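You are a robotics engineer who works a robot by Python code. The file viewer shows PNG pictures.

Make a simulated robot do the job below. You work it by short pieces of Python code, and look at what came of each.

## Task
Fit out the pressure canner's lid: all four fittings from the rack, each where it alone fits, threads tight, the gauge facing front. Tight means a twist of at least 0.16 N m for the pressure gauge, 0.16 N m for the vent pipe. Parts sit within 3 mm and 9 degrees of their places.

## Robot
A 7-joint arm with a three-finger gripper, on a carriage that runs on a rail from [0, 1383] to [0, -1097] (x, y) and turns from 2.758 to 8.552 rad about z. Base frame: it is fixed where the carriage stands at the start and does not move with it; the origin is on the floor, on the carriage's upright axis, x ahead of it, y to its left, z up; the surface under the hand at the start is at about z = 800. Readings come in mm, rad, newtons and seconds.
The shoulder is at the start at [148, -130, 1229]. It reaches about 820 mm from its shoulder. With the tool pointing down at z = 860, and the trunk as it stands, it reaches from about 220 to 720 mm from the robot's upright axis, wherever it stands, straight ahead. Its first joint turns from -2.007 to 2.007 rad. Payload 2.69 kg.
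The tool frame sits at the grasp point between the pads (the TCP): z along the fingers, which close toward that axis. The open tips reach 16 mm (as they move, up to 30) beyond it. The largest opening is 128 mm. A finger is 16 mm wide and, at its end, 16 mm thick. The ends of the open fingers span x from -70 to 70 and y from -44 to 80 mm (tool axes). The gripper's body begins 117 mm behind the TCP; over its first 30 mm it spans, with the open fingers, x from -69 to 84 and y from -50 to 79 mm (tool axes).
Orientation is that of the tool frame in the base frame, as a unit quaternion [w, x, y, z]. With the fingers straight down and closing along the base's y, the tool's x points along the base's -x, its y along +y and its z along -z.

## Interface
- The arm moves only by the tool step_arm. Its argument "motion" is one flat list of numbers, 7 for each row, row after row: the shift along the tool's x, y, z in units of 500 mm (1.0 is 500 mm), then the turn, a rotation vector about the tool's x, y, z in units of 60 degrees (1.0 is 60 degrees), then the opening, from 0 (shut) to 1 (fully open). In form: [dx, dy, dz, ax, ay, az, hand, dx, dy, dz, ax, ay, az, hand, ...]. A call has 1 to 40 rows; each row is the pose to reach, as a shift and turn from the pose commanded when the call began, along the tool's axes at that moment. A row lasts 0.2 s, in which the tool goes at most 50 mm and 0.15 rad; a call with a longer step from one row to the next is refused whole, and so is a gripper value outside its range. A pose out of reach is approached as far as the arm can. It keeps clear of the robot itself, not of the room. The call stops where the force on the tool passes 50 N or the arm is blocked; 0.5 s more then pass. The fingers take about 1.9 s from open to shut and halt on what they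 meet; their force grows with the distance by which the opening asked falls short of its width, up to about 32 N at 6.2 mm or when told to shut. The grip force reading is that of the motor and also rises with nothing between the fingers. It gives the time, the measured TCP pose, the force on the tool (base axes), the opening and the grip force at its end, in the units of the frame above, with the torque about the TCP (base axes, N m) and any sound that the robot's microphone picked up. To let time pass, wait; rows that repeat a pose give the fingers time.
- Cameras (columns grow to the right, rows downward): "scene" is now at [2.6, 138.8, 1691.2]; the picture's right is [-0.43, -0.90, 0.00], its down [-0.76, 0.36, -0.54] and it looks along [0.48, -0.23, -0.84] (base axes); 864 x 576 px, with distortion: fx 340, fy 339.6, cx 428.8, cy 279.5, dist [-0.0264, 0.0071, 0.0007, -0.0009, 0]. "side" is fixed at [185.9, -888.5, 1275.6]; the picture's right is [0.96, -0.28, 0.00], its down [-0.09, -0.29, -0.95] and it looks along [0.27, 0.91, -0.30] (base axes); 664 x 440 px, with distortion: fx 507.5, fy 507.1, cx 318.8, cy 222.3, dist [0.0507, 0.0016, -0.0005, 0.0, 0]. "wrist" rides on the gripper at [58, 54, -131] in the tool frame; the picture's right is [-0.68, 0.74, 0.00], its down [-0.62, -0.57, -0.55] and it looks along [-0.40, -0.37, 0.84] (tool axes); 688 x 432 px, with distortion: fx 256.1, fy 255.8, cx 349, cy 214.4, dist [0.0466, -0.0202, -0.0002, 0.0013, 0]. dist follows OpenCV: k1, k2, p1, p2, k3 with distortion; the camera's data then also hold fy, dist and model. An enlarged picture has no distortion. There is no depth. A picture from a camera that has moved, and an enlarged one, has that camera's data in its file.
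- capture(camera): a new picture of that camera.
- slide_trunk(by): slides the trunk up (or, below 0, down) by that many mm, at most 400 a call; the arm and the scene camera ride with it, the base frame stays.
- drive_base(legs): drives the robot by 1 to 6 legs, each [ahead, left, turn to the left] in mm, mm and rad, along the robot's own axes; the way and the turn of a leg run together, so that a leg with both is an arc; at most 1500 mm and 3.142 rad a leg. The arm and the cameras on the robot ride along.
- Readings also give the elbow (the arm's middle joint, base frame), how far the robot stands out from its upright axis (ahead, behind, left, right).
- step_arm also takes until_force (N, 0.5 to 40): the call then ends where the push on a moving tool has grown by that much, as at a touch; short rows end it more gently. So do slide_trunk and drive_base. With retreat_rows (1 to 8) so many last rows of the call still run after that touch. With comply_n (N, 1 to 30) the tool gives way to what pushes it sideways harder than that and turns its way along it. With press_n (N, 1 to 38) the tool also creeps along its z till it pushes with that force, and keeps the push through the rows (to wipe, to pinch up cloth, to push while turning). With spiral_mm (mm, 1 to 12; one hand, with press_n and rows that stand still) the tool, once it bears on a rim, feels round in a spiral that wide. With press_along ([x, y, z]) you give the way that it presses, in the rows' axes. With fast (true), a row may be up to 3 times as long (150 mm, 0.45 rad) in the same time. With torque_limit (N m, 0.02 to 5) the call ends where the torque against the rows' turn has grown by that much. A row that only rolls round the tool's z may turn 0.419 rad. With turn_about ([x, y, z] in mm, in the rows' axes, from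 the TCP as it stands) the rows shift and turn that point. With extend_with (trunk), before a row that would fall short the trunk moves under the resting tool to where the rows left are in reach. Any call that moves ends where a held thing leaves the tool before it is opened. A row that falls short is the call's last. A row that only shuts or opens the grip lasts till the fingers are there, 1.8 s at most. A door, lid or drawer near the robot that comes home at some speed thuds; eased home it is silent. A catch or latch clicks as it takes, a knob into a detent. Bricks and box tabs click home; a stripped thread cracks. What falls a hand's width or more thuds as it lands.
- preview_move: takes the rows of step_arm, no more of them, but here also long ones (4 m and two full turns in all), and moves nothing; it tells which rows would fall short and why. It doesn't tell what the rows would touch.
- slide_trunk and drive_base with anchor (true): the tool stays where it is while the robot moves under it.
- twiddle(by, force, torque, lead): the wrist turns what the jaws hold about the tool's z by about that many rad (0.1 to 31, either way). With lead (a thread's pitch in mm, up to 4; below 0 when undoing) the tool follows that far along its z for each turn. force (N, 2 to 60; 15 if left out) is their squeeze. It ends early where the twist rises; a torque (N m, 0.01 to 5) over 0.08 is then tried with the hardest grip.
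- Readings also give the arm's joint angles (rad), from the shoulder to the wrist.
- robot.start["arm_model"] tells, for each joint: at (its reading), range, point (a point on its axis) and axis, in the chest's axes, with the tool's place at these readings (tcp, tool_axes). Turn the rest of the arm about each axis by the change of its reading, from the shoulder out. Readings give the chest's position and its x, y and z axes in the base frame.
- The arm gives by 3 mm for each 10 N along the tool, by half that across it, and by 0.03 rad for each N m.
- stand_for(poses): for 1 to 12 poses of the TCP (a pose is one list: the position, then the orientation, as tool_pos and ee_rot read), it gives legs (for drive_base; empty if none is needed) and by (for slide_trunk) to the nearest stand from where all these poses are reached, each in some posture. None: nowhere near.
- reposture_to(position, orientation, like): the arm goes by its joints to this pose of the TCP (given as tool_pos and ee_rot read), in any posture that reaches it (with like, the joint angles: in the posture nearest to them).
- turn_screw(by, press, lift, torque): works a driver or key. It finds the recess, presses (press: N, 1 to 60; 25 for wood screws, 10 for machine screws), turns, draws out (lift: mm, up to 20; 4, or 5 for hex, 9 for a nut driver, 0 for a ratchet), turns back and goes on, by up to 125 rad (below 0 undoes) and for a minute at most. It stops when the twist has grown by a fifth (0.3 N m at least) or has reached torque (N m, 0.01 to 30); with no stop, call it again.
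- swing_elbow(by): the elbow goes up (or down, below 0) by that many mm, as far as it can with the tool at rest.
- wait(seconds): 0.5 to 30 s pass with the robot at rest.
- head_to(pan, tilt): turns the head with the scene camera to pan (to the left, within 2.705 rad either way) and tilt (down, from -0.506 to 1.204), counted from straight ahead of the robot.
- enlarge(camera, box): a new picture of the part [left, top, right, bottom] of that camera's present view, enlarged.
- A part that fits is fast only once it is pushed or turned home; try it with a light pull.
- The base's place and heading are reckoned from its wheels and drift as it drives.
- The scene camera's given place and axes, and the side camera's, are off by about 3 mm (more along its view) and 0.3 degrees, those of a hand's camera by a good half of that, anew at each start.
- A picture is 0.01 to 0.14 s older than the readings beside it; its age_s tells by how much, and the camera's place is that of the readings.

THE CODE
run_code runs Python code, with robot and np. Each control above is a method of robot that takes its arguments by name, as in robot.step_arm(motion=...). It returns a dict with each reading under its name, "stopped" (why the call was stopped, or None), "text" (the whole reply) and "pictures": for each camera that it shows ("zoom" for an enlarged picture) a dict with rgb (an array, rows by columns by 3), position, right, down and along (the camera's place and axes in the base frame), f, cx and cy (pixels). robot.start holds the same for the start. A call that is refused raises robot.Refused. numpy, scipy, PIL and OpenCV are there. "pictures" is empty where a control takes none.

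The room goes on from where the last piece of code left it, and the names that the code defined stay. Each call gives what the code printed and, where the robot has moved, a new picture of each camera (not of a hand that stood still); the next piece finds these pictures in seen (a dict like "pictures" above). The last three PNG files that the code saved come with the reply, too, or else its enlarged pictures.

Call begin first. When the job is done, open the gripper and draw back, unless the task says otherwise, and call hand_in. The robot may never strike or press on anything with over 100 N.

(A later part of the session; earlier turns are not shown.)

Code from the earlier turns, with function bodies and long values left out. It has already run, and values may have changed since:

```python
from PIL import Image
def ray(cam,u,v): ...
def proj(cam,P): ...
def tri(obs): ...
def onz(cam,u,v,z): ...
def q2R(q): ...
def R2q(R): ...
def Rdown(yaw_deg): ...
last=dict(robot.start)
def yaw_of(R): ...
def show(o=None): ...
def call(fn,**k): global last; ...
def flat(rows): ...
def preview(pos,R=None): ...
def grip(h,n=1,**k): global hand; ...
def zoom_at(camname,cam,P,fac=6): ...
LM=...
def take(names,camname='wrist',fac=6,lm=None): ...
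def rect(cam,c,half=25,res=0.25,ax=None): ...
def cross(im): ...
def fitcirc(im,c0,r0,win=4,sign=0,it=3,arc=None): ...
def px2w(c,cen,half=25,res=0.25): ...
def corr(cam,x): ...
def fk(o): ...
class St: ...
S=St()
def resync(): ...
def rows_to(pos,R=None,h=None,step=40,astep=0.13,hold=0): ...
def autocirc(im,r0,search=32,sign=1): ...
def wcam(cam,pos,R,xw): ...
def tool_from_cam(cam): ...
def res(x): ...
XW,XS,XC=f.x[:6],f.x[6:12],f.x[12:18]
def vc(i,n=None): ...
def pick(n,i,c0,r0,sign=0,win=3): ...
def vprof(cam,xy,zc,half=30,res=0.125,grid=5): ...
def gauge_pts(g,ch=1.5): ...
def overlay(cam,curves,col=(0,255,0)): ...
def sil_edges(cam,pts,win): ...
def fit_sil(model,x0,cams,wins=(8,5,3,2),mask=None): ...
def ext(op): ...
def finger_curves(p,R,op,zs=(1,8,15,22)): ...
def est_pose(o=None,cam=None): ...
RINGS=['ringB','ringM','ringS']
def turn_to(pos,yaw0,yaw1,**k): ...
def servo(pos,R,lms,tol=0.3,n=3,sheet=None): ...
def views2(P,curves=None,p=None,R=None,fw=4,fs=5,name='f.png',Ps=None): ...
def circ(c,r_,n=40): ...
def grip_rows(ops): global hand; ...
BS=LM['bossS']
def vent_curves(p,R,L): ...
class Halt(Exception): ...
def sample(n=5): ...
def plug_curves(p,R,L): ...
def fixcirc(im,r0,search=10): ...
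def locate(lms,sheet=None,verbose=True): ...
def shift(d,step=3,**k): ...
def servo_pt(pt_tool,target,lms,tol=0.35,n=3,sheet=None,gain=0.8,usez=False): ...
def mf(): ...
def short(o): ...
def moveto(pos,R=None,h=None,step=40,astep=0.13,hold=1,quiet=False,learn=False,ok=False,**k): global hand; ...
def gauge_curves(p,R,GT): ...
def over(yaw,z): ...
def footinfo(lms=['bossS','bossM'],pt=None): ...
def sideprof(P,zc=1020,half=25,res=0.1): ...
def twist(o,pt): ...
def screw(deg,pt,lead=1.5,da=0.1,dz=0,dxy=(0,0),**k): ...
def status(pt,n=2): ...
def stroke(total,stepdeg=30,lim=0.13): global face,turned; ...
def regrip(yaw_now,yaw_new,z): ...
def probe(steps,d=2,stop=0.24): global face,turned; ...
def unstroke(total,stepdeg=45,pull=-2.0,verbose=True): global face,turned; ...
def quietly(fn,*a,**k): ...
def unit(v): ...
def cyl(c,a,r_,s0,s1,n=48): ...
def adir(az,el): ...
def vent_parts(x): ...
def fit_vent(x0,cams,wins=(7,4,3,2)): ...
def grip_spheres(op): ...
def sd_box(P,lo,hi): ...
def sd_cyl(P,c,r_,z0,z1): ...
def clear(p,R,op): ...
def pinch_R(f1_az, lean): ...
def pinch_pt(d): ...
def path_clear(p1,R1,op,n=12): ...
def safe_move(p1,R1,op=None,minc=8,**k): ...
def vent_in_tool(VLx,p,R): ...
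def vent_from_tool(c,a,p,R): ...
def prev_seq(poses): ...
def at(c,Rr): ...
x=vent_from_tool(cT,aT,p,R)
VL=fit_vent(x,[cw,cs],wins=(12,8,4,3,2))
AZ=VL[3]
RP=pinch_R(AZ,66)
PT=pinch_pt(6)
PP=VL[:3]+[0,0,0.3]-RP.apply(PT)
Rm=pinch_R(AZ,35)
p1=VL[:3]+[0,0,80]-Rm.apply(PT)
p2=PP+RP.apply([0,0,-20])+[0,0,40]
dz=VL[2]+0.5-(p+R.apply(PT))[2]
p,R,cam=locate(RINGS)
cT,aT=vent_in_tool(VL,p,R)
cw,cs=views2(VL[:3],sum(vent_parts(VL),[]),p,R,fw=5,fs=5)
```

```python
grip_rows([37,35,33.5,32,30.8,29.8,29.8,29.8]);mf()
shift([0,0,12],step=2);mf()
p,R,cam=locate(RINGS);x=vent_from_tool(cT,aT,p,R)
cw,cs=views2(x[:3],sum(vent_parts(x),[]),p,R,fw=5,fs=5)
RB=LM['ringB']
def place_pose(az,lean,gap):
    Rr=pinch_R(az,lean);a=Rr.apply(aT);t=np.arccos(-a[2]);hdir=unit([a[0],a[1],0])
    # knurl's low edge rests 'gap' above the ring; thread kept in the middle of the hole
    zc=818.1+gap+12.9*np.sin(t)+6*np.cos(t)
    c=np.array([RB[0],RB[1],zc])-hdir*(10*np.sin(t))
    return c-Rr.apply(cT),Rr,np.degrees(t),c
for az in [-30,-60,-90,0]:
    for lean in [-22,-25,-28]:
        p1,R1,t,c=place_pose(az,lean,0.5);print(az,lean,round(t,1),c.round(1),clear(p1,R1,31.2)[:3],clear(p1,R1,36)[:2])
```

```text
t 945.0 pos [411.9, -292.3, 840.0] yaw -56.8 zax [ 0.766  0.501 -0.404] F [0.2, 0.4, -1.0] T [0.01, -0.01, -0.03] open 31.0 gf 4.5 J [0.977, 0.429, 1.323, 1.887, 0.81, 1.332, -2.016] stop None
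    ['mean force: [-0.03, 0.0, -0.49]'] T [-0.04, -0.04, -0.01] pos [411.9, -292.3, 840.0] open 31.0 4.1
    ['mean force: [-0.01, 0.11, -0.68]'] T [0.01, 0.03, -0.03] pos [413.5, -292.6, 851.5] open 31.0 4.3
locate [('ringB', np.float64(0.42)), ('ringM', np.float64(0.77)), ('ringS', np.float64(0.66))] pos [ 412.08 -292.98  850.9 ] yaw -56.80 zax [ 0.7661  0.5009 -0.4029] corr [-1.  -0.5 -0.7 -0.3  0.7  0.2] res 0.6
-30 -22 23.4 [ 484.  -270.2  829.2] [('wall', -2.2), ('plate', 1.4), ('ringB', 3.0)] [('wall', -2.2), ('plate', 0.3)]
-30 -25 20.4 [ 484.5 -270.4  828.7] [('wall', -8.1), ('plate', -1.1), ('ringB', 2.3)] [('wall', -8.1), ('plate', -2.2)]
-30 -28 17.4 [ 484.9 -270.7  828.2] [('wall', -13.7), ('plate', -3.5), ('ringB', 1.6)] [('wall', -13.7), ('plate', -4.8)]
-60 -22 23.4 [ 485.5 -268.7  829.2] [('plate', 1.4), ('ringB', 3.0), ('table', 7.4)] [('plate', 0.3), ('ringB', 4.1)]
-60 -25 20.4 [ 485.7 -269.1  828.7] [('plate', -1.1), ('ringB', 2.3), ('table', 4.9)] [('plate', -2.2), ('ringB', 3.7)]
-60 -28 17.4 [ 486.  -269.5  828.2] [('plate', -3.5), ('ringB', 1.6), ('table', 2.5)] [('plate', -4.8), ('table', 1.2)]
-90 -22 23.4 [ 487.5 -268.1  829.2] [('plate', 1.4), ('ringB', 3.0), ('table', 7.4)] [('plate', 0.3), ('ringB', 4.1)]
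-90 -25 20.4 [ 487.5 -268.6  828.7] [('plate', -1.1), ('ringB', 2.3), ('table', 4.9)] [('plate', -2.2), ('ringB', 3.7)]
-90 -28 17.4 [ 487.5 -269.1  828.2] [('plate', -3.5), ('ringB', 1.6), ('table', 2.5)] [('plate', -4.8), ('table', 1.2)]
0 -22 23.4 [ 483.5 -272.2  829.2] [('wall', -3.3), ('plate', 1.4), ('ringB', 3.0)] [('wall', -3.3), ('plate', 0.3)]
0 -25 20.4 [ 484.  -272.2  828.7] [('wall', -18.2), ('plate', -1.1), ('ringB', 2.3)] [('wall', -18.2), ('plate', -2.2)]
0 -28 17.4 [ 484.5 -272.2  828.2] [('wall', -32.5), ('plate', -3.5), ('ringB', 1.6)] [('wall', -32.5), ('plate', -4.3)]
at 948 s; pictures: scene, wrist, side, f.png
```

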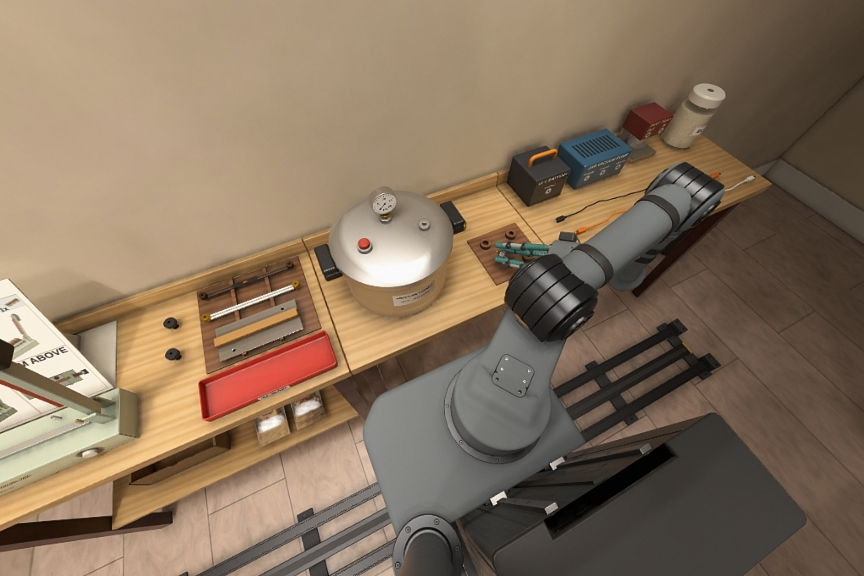

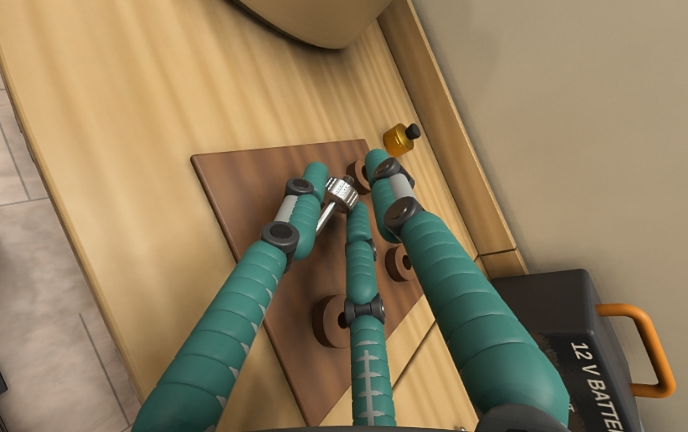

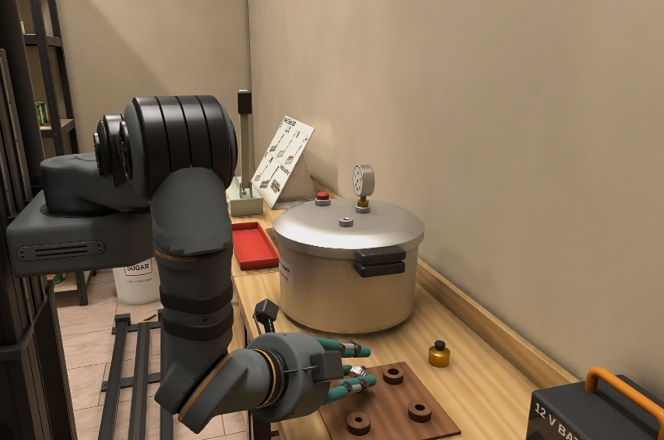

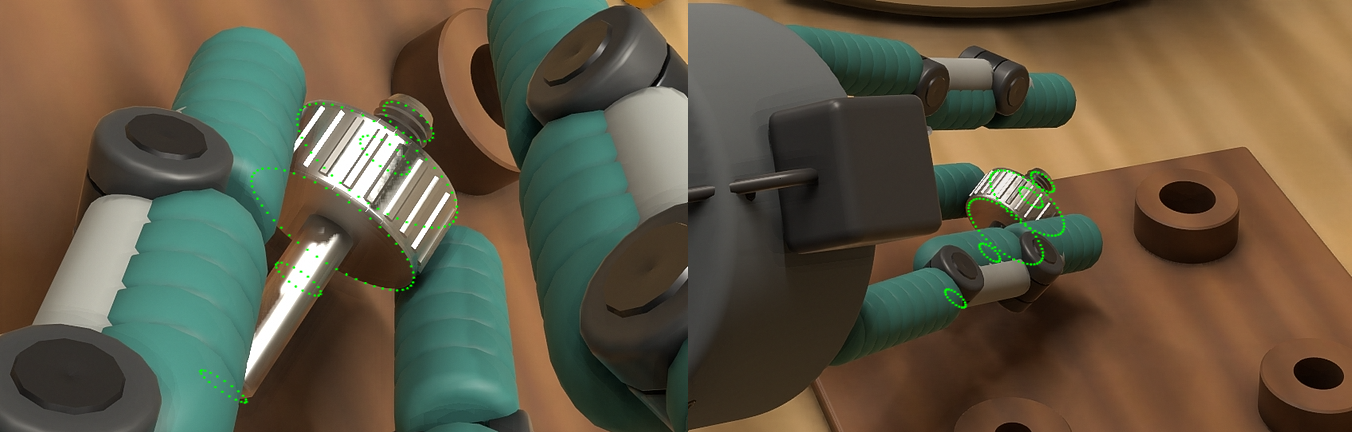

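```python
pP,RPl,t,cP=place_pose(-90,-20,0.5);print(t,cP,clear(pP,RPl,31),clear(pP,RPl,37))
def kp(c,az,lean): Rr=pinch_R(az,lean);return at(c,Rr),Rr
seq=[kp([428,-285,860],AZ,60),kp([440,-300,865],AZ,30),kp([450,-305,865],AZ-10,0),kp([470,-295,865],-35,-8),kp([485,-275,860],-90,-20),(pP+[0,0,18],RPl)]
print(prev_seq(seq+[(pP,RPl)]))
for p1,R1 in seq:
    safe_move(p1,R1,step=10,astep=0.07,quiet=True,learn=True);print(last['opening'],last['gripper_force'],last['joint angles'])
p,R,cam=servo_pt(cT,cP+[0,0,18],RINGS,tol=0.6,n=2,sheet='h.png')
x=vent_from_tool(cT,aT,p,R);print(x.round(1))
cw,cs=views2(x[:3]-[0,0,5],sum(vent_parts(x),[]),p,R,fw=5,fs=6)
```

```text
25.447430905284428 [ 487.46247581 -267.82929631  829.56078739] [('plate', 3.1), ('ringB', 3.4), ('table', 9.1), ('ringM', 27.2), ('battery', 50.3)] [('plate', 1.9), ('ringB', 4.8), ('table', 7.9), ('ringM', 24.5), ('battery', 50.3)]
every row is in reach
path clearance (14.5, 'plate', np.float64(0.0))
31.0 3.8 [0.925, 0.449, 1.079, 2.059, 0.841, 1.234, -1.909]
path clearance (44.3, 'plate', np.float64(0.0))
31.0 4.0 [0.723, 0.36, 0.696, 2.169, 0.88, 0.703, -1.26]
path clearance (35.3, 'handle', np.float64(1.0))
30.7 4.2 [0.476, 0.241, 0.66, 1.977, -0.148, 0.585, 0.291]
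path clearance (36.0, 'handle', np.float64(0.0))
31.2 3.9 [0.377, 0.339, 0.819, 1.634, -0.274, 0.967, 1.22]
path clearance (29.0, 'ringB', np.float64(1.0))
31.2 4.3 [0.405, 0.461, 0.929, 1.497, -0.051, 1.173, 1.777]
path clearance (14.9, 'ringB', np.float64(1.0))
31.2 4.0 [0.387, 0.466, 0.956, 1.504, -0.028, 1.131, 1.785]
locate [('ringB', np.float64(0.92)), ('ringM', np.float64(0.96)), ('ringS', np.float64(1.0))] pos [ 487.64 -286.56  865.66] yaw -179.96 zax [ 0.0038  0.3421 -0.9397] corr [-0.4 -0.7 -0.2  0.4 -0.2 -1.5] res 1.2
  point err [ 0.05 -0.35  0.  ]
[ 487.4 -267.5  847.4  -89.   -64.6]
at 962 s; pictures: scene, wrist, side, h.png, f.png
```

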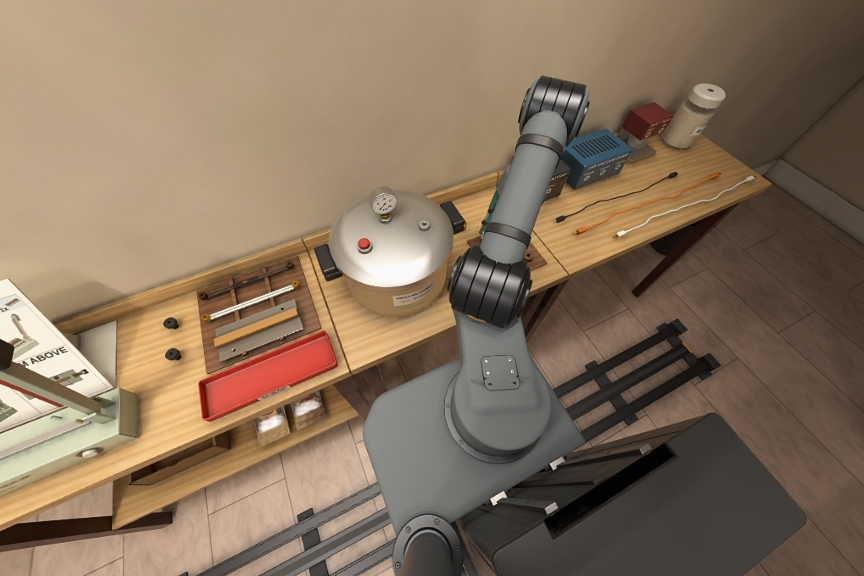

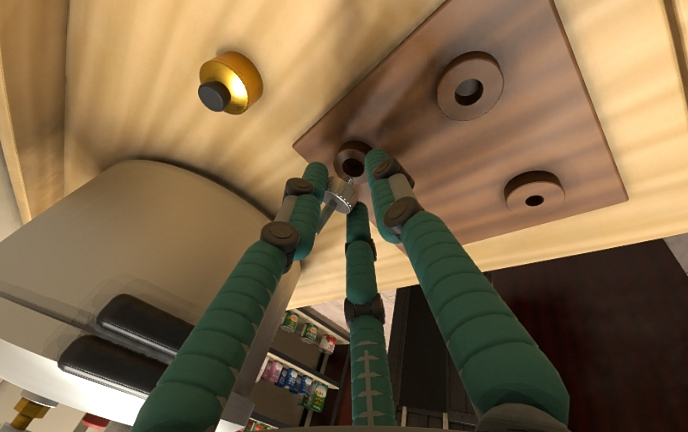

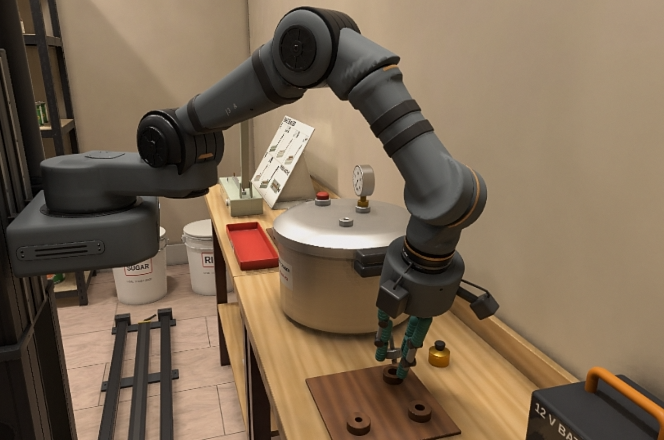

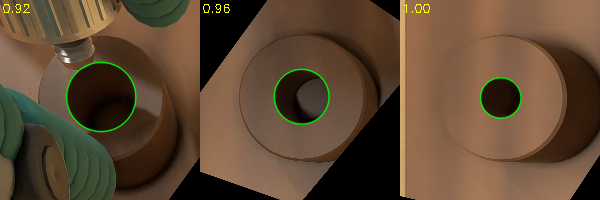

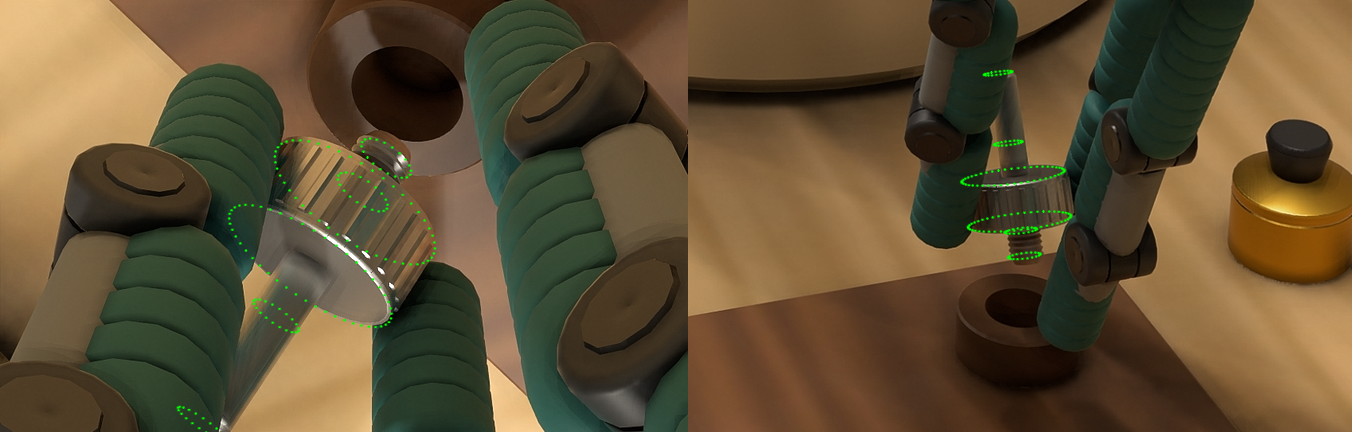

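```python
shift([0,-0.3,-14],step=3,until_force=2.5)
o=shift([0,0,-5.5],step=0.6,until_force=1.8);mf()
p,R,cam=locate(RINGS);x=vent_from_tool(cT,aT,p,R);print(x.round(1))
views2(x[:3],sum(vent_parts(x),[]),p,R,fw=5,fs=6);a=np.array(Image.open('f.png'))
grip_rows([33,33.5,34,35,36.5,36.5]);call('wait',seconds=1.0);show()
views2(x[:3],[],p,R,fw=5,fs=6);b=np.array(Image.open('f.png'))
Image.fromarray(np.vstack([a,b])).save('f.png')
```

```text
["stopped in row 11: the force on the tool changed by as much as was asked; the commanded pose now lies on the row's line, as far along as the tool got"]
    ['mean force: [-0.22, -0.16, -0.31]'] T [-0.01, 0.0, 0.0] pos [487.4, -287.1, 847.7] open 31.2 4.2
locate [('ringB', np.float64(0.3)), ('ringM', np.float64(0.95)), ('ringS', np.float64(1.0))] pos [ 486.83 -286.88  847.03] yaw -179.98 zax [ 0.0041  0.3417 -0.9398] corr [-0.2 -0.5 -0.5  0.3 -0.6 -1. ] res 0.8
[ 486.6 -267.8  828.7  -89.   -64.5]
t 968.5 pos [487.3, -287.2, 847.7] yaw -179.9 zax [ 0.004  0.341 -0.94 ] F [0.0, -0.2, 0.2] T [0.0, -0.04, -0.02] open 36.9 gf 0.0 J [0.384, 0.473, 1.004, 1.497, -0.007, 1.086, 1.785] stop None
t 969.5 pos [487.3, -287.1, 847.7] yaw -179.9 zax [ 0.004  0.341 -0.94 ] F [-0.6, 0.1, -0.1] T [-0.01, 0.0, 0.01] open 36.9 gf 0.0 J [0.384, 0.473, 1.004, 1.497, -0.007, 1.086, 1.785] stop None
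at 970 s; pictures: scene, wrist, side, f.png
```

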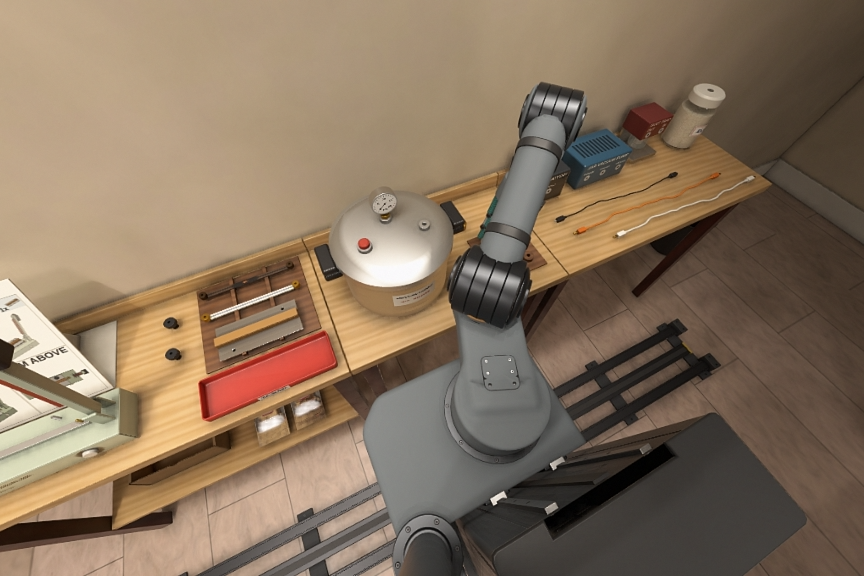

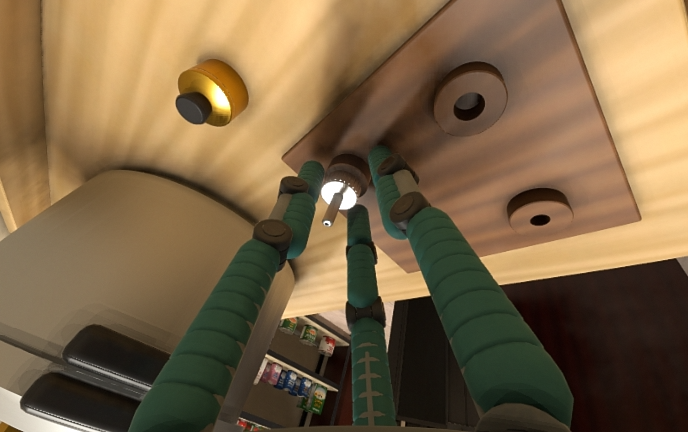

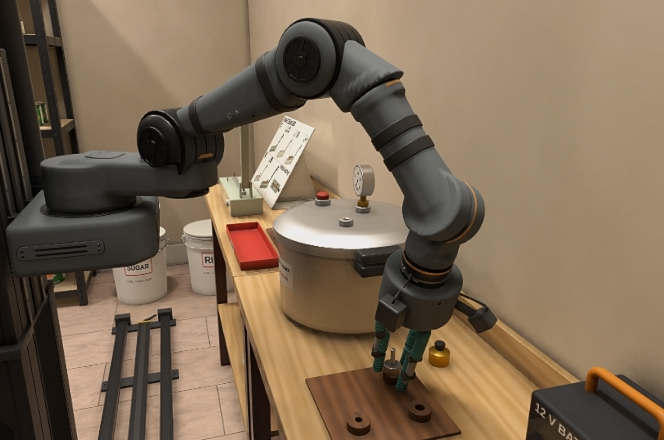

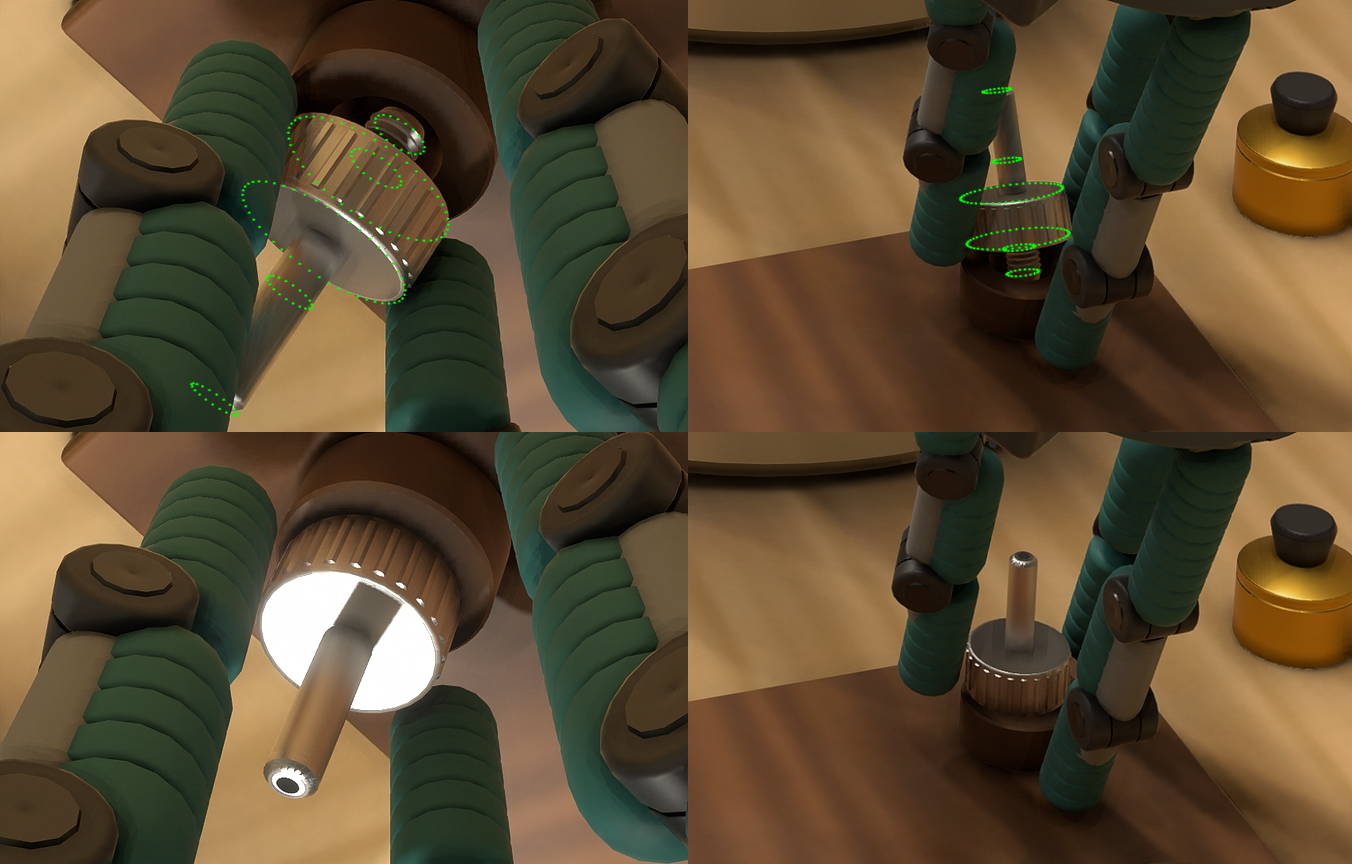

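```python
shift([0,0,6],step=3,h=42/128)
shift([0,-4,60],step=8)
Y=Rdown(-180)
safe_move([RB[0],RB[1],905],Y,40,step=10,astep=0.08,learn=True)
call('wait',seconds=0.6);p,R,cam=locate(RINGS)
x0=np.array([RB[0],RB[1],824.1,0,-89.99])
cw,cs=views2([RB[0],RB[1],835],[],p,R,fw=6,fs=6)
def fit_up(x0,cams):
    global vent_parts
    vp=vent_parts
    vent_parts=lambda x:[cyl([x[0],x[1],x0[2]],[0,0,-1],13.1,-5.7,5.7),cyl([x[0],x[1],x0[2]],[0,0,-1],3.6,-31.7,-14,20)]
    try: x=fit_vent(x0[:2],cams,wins=(12,8,4,3,2))
    finally: vent_parts=vp
    return np.r_[x,x0[2:]]
VU=fit_up(x0,[cw,cs]);print(VU)
Image.fromarray(np.hstack([overlay(c,sum(vent_parts(VU)[:2],[])+[circ([VU[0],VU[1],856.2],1.5,12)])[:432] for c in (cw,cs)])).save('f.png')
```

```text
path clearance (57.0, 'ringB', np.float64(1.0))
t 973.7 pos [486.5, -272.3, 904.7] yaw 179.8 zax [ 0.     0.008 -1.   ] F [0.2, -0.4, 0.1] T [0.03, -0.01, 0.0] open 39.4 gf 0.0 J [0.122, 0.63, 0.675, 1.843, -0.182, 0.728, 2.199] stop None
locate [('ringB', np.float64(0.31)), ('ringM', np.float64(0.96)), ('ringS', np.float64(1.0))] pos [ 486.61 -271.28  904.46] yaw 179.75 zax [-0.0013  0.0066 -1.    ] corr [-0.2 -0.4  0.1 -0.7  0.3 -1.7] res 7.0
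[ 486.39979461 -270.93111424  824.1           0.          -89.99      ]
at 974 s; pictures: scene, wrist, side, f.png
```

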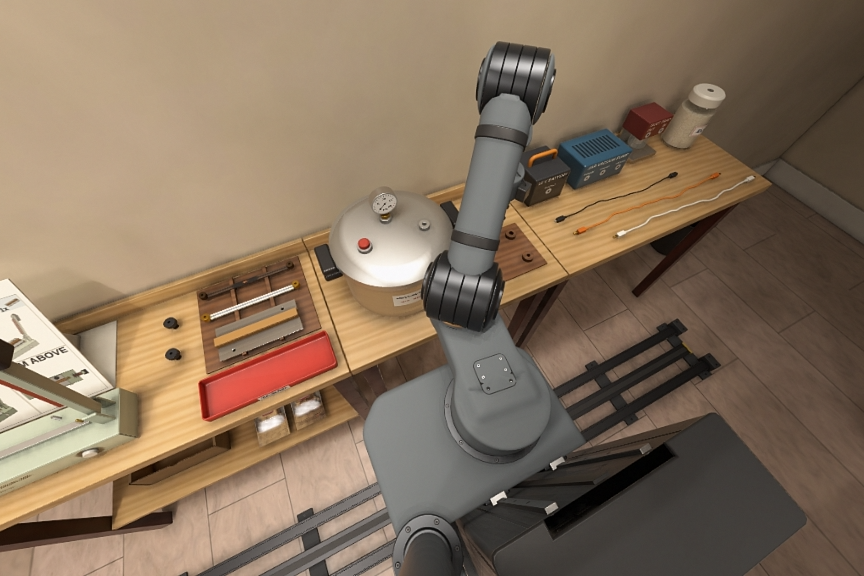

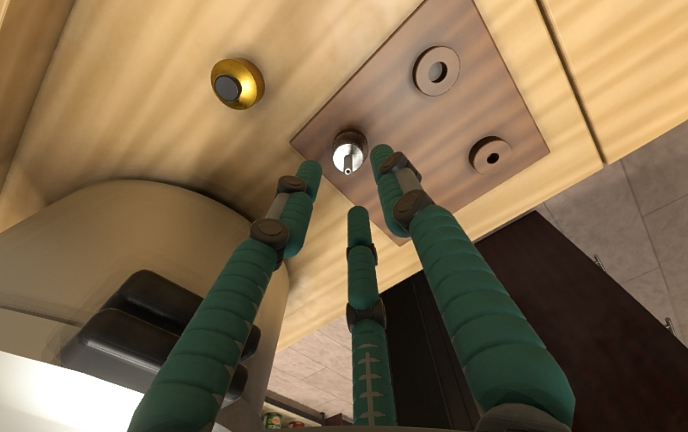

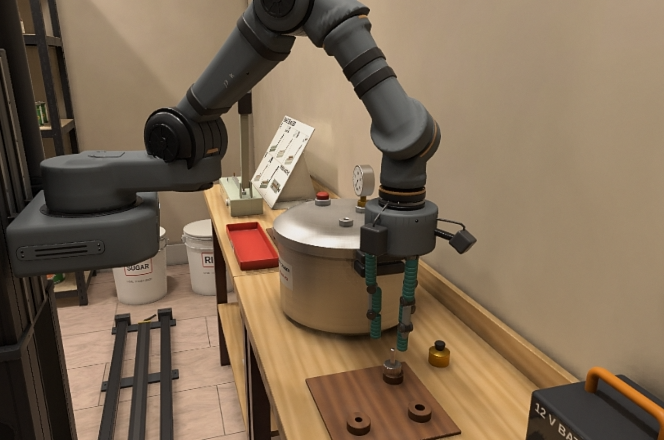

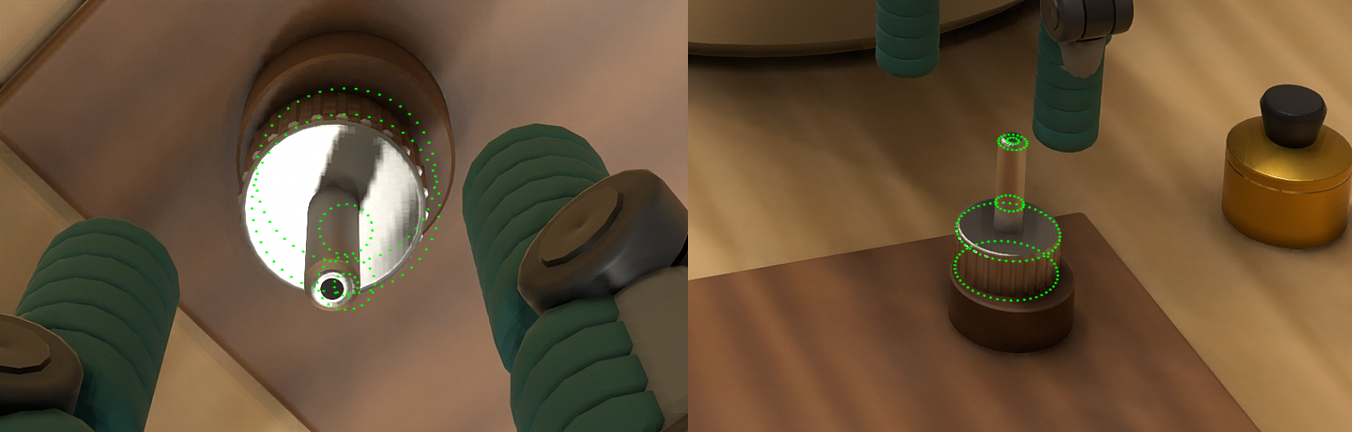

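```python
R2S=['ringM','ringS']
p,R,cam=locate(R2S)
cw=wcam(cw,p,R,XW)
P,e=tri([(cw,332,289),(cs,323,141)]);print(P,e,onz(cw,332,289,856.2))
VU=onz(cw,332,289,856.2)
S.p,S.R=p,R
moveto([VU[0],VU[1],865],Y,step=8,quiet=True,until_force=3)
p,R,cam=servo_pt([0,0,39],VU,R2S,tol=0.7,n=2)
shift([0,0,849.8-p[2]],step=2.5,until_force=3)
p,R,cam=servo_pt([0,0,25],VU,R2S,tol=0.8,n=1)
grip_rows([34,30,28,26.5,25,23.6,23.6,23.6]);mf()
p,R,cam=locate(R2S);LV=p[2]-(818.1-9);print('foot in tool z',LV,'tips above knurl bottom',p[2]-ext(25)-818.1)
shift([0,0,20],step=3);mf();call('wait',seconds=2)
p,R,cam=locate(RINGS);x=vent_from_tool([0,0,LV-15],[0,0.0001,1],p,R)
cw,cs=views2(x[:3],sum(vent_parts(x),[]),p,R,fw=5,fs=6)
```

```text
locate [('ringM', np.float64(0.96)), ('ringS', np.float64(1.0))] pos [ 486.49 -271.26  904.47] yaw 179.79 zax [-0.0012  0.007  -1.    ] corr [-0.4 -0.4  0.1 -0.4  0.1 -1. ] res 0.5
[ 486.8 -269.   855. ] [0.2, 0.2] [ 487.  -269.2  856.2]
locate [('ringM', np.float64(0.96)), ('ringS', np.float64(1.0))] pos [ 486.52 -269.6   865.34] yaw -179.75 zax [ 0.001 -0.004 -1.   ] corr [-0.1  0.1  0.1 -0.   0.1 -0.2] res 0.1
  point err [0.44 0.55 0.  ]
locate [('ringM', np.float64(0.97)), ('ringS', np.float64(1.0))] pos [ 487.82 -269.06  865.63] yaw -179.72 zax [ 0.0023 -0.0031 -1.    ] corr [-0.5 -0.4 -0.2 -0.  -0.2 -0. ] res 0.4
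  point err [-0.9  -0.02  0.  ]
locate [('ringM', np.float64(0.96)), ('ringS', np.float64(1.0))] pos [ 486.46 -269.62  865.66] yaw -179.73 zax [ 0.0022 -0.0033 -1.    ] corr [ 0.2 -0.4 -0.4  0.1 -0.6  0.1] res 0.3
  point err [0.45 0.55 0.  ]
locate [('ringM', np.float64(0.97)), ('ringS', np.float64(1.0))] pos [ 487.14 -269.11  848.28] yaw -179.80 zax [ 0.0005 -0.0044 -1.    ] corr [-0.3  0.1  0.5 -0.3  0.5 -0.5] res 0.4
  point err [-0.15  0.02  0.  ]
t 984.2 pos [487.3, -268.8, 848.5] yaw -179.8 zax [ 0.002 -0.004 -1.   ] F [-1.2, 0.3, 0.8] T [0.03, 0.01, 0.03] open 25.6 gf 8.1 J [0.091, 0.663, 0.824, 1.848, -0.141, 0.539, 2.248] stop None
    ['mean force: [-0.06, -0.34, 0.4]'] T [0.01, 0.01, -0.01] pos [487.3, -268.8, 848.5] open 25.6 8.1
locate [('ringM', np.float64(0.96)), ('ringS', np.float64(1.0))] pos [ 487.1  -269.1   848.24] yaw -179.79 zax [ 0.0003 -0.0042 -1.    ] corr [-0.3  0.2  0.5 -0.3  0.6 -0.2] res 0.3
foot in tool z 39.13858238630348 tips above knurl bottom 0.6862212152517486
    ['mean force: [0.01, -0.13, -0.66]'] T [-0.02, 0.01, 0.01] pos [487.1, -269.8, 869.9] open 25.6 8.1
locate [('ringM', np.float64(0.97)), ('ringS', np.float64(1.0))] pos [ 487.14 -269.5   869.45] yaw -179.73 zax [ 0.0022 -0.0033 -1.    ] corr [ 0.3 -0.7 -0.4  0.1 -0.5  0.7] res 0.4
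at 989 s; pictures: scene, wrist, side, f.png
```

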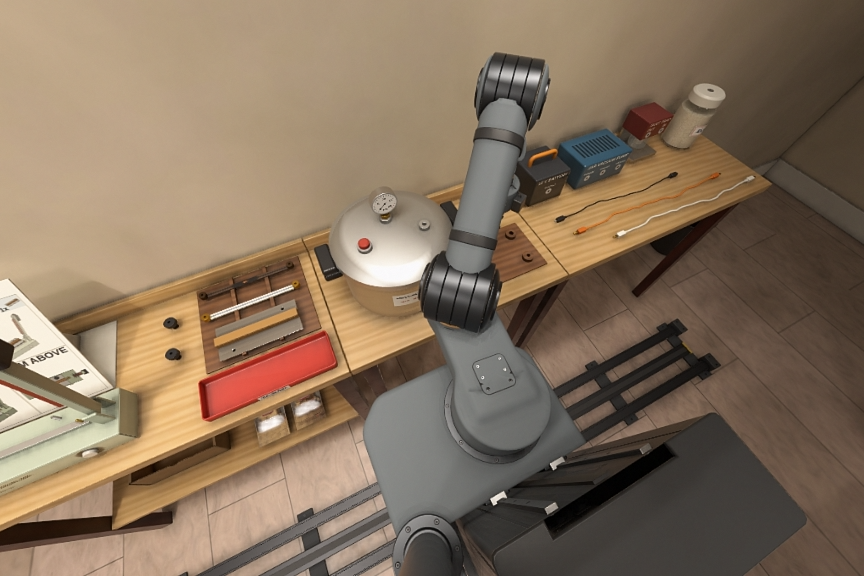

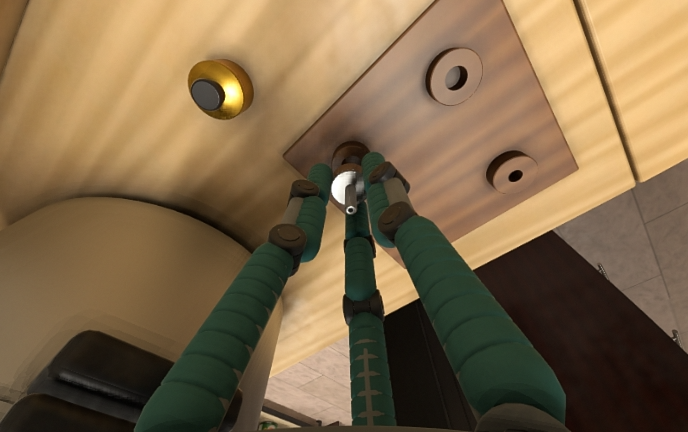

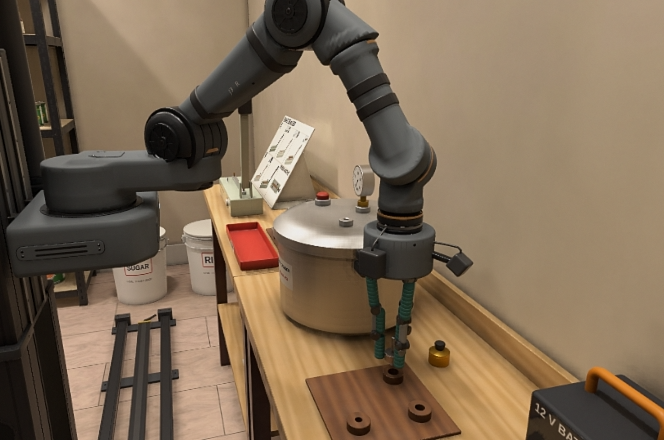

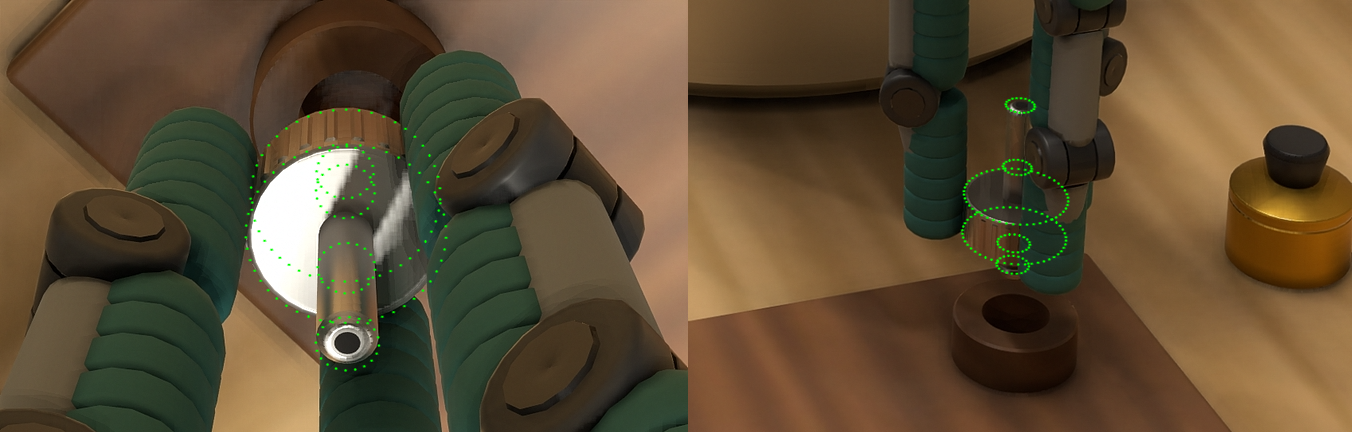

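```python
safe_move([470,-300,960],Rdown(-180),step=15,quiet=True,learn=True)
safe_move([470,-300,990],Rdown(-30),step=15,astep=0.1,quiet=True,learn=True)
safe_move([470,-290,1070],Rdown(120),step=15,astep=0.1,quiet=True,learn=True)
safe_move([BS[0],BS[1],1070],Rdown(150),step=15,quiet=True,learn=True)
safe_move([BS[0],BS[1],1056],Rdown(150),step=5,learn=True)
VT=np.array([0,0,LV])
p,R,cam=servo_pt(VT,BS,['bossS'],tol=0.45,n=3,sheet='h.png')
x=vent_from_tool([0,0,LV-15],[0,0.0001,1],p,R)
cw,cs=views2(x[:3]-[0,0,10],sum(vent_parts(x),[])+[circ(BS,5.75),circ(BS,12.2)],p,R,fw=5,fs=6)
Image.fromarray(sideprof(BS)).save('g.png')
```

```text
path clearance (21.4, 'ringB', np.float64(0.0))
path clearance (66.5, 'wall', np.float64(0.27))
path clearance (85.2, 'handle', np.float64(0.09))
path clearance (30.8, 'gauge', np.float64(1.0))
path clearance (30.4, 'gauge', np.float64(0.0))
t 1007.4 pos [478.7, -74.3, 1055.1] yaw 150.2 zax [ 0.004 -0.001 -1.   ] F [0.3, 0.3, -0.7] T [-0.01, -0.03, 0.02] open 25.6 gf 8.4 J [0.602, -0.656, 0.133, 2.007, -0.323, 1.173, -2.889] stop None
locate [('bossS', np.float64(0.22))] pos [ 477.2   -73.71 1055.12] yaw 150.21 zax [ 0.0032  0.0001 -1.    ] corr [-0.5 -0.5 -0.1 -0.2  0.2 -0. ] res 1.1
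  point err [ 0.36 -0.53  0.  ]
locate [] pos [ 477.93  -73.8  1054.37] yaw 150.23 zax [ 0.0033 -0.0012 -1.    ] corr [0. 0. 0. 0. 0. 0.] 
  point err [-0.37 -0.39  0.  ]
locate [('bossS', np.float64(0.2))] pos [ 477.38  -73.95 1054.36] yaw 150.23 zax [ 0.0032 -0.0013 -1.    ] corr [-0.6 -0.2 -0.  -0.1  0.2 -0. ] res 1.2
  point err [ 0.19 -0.23  0.  ]
tan elev 0.295
at 1010 s; pictures: scene, wrist, side, h.png, f.png, g.png
```

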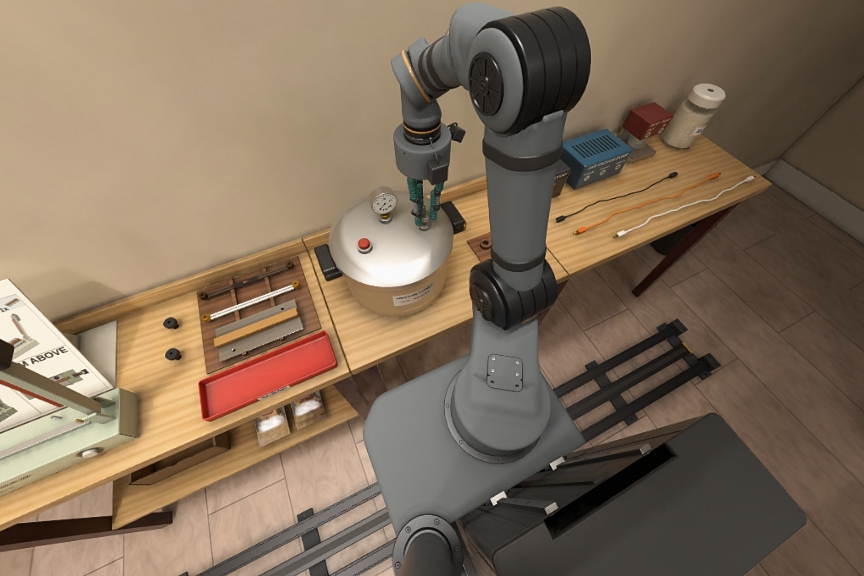

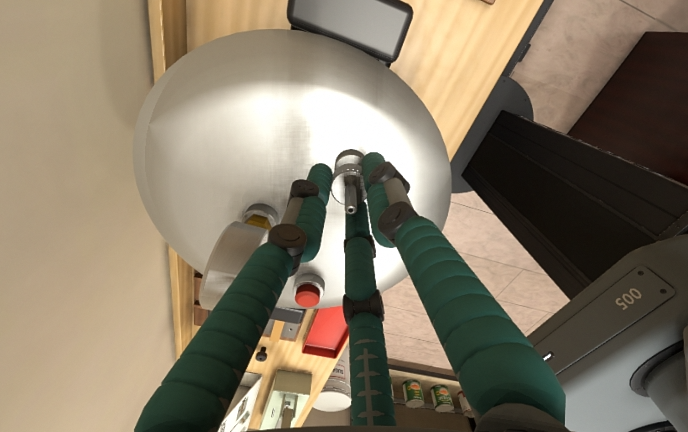

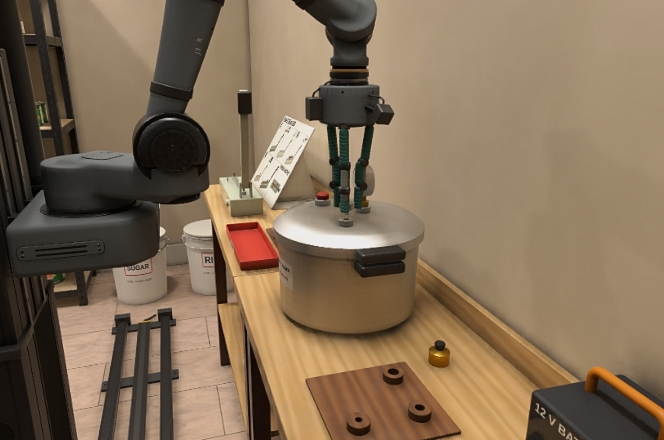

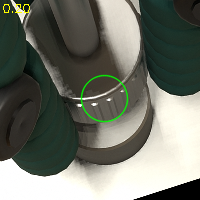

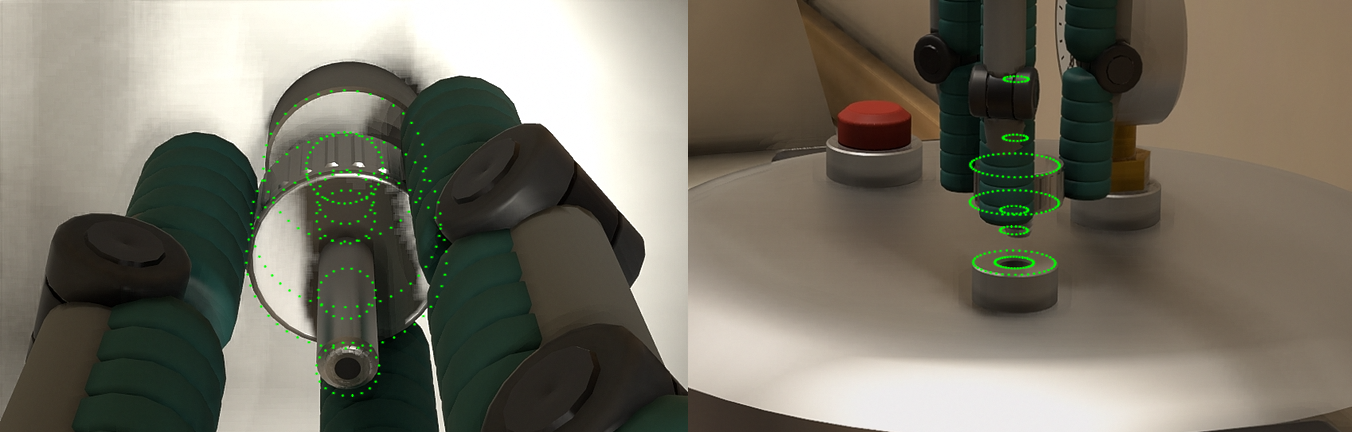

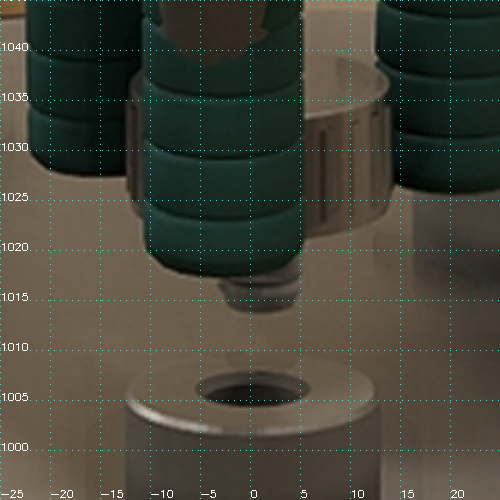

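```python
shift([-0.6,-0.1,-7],step=2);mf()
a=sideprof(BS,1015,20,0.08)
o=shift([0,0,-11],step=0.8,until_force=3.5);F=mf()
p,R=est_pose(last,robot.capture(camera='wrist')['pictures']['wrist']);print('foot',(p+R.apply(VT)).round(2))
Image.fromarray(np.hstack([a,sideprof(BS,1015,20,0.08)])).save('f.png')
```

```text
['mean force: [-0.11, -0.32, -0.26]'] T [-0.02, 0.02, 0.0] pos [477.2, -74.6, 1047.5] open 25.6 8.3
tan elev 0.301
["stopped in row 12: the force on the tool changed by as much as was asked; the commanded pose now lies on the row's line, as far along as the tool got"]
    ['mean force: [0.39, -0.05, 0.26]'] T [-0.01, 0.01, -0.03] pos [478.4, -74.1, 1040.3] open 25.6 8.8
foot [ 477.96  -73.94 1001.5 ]
tan elev 0.301
at 1015 s; pictures: scene, wrist, side, f.png
```

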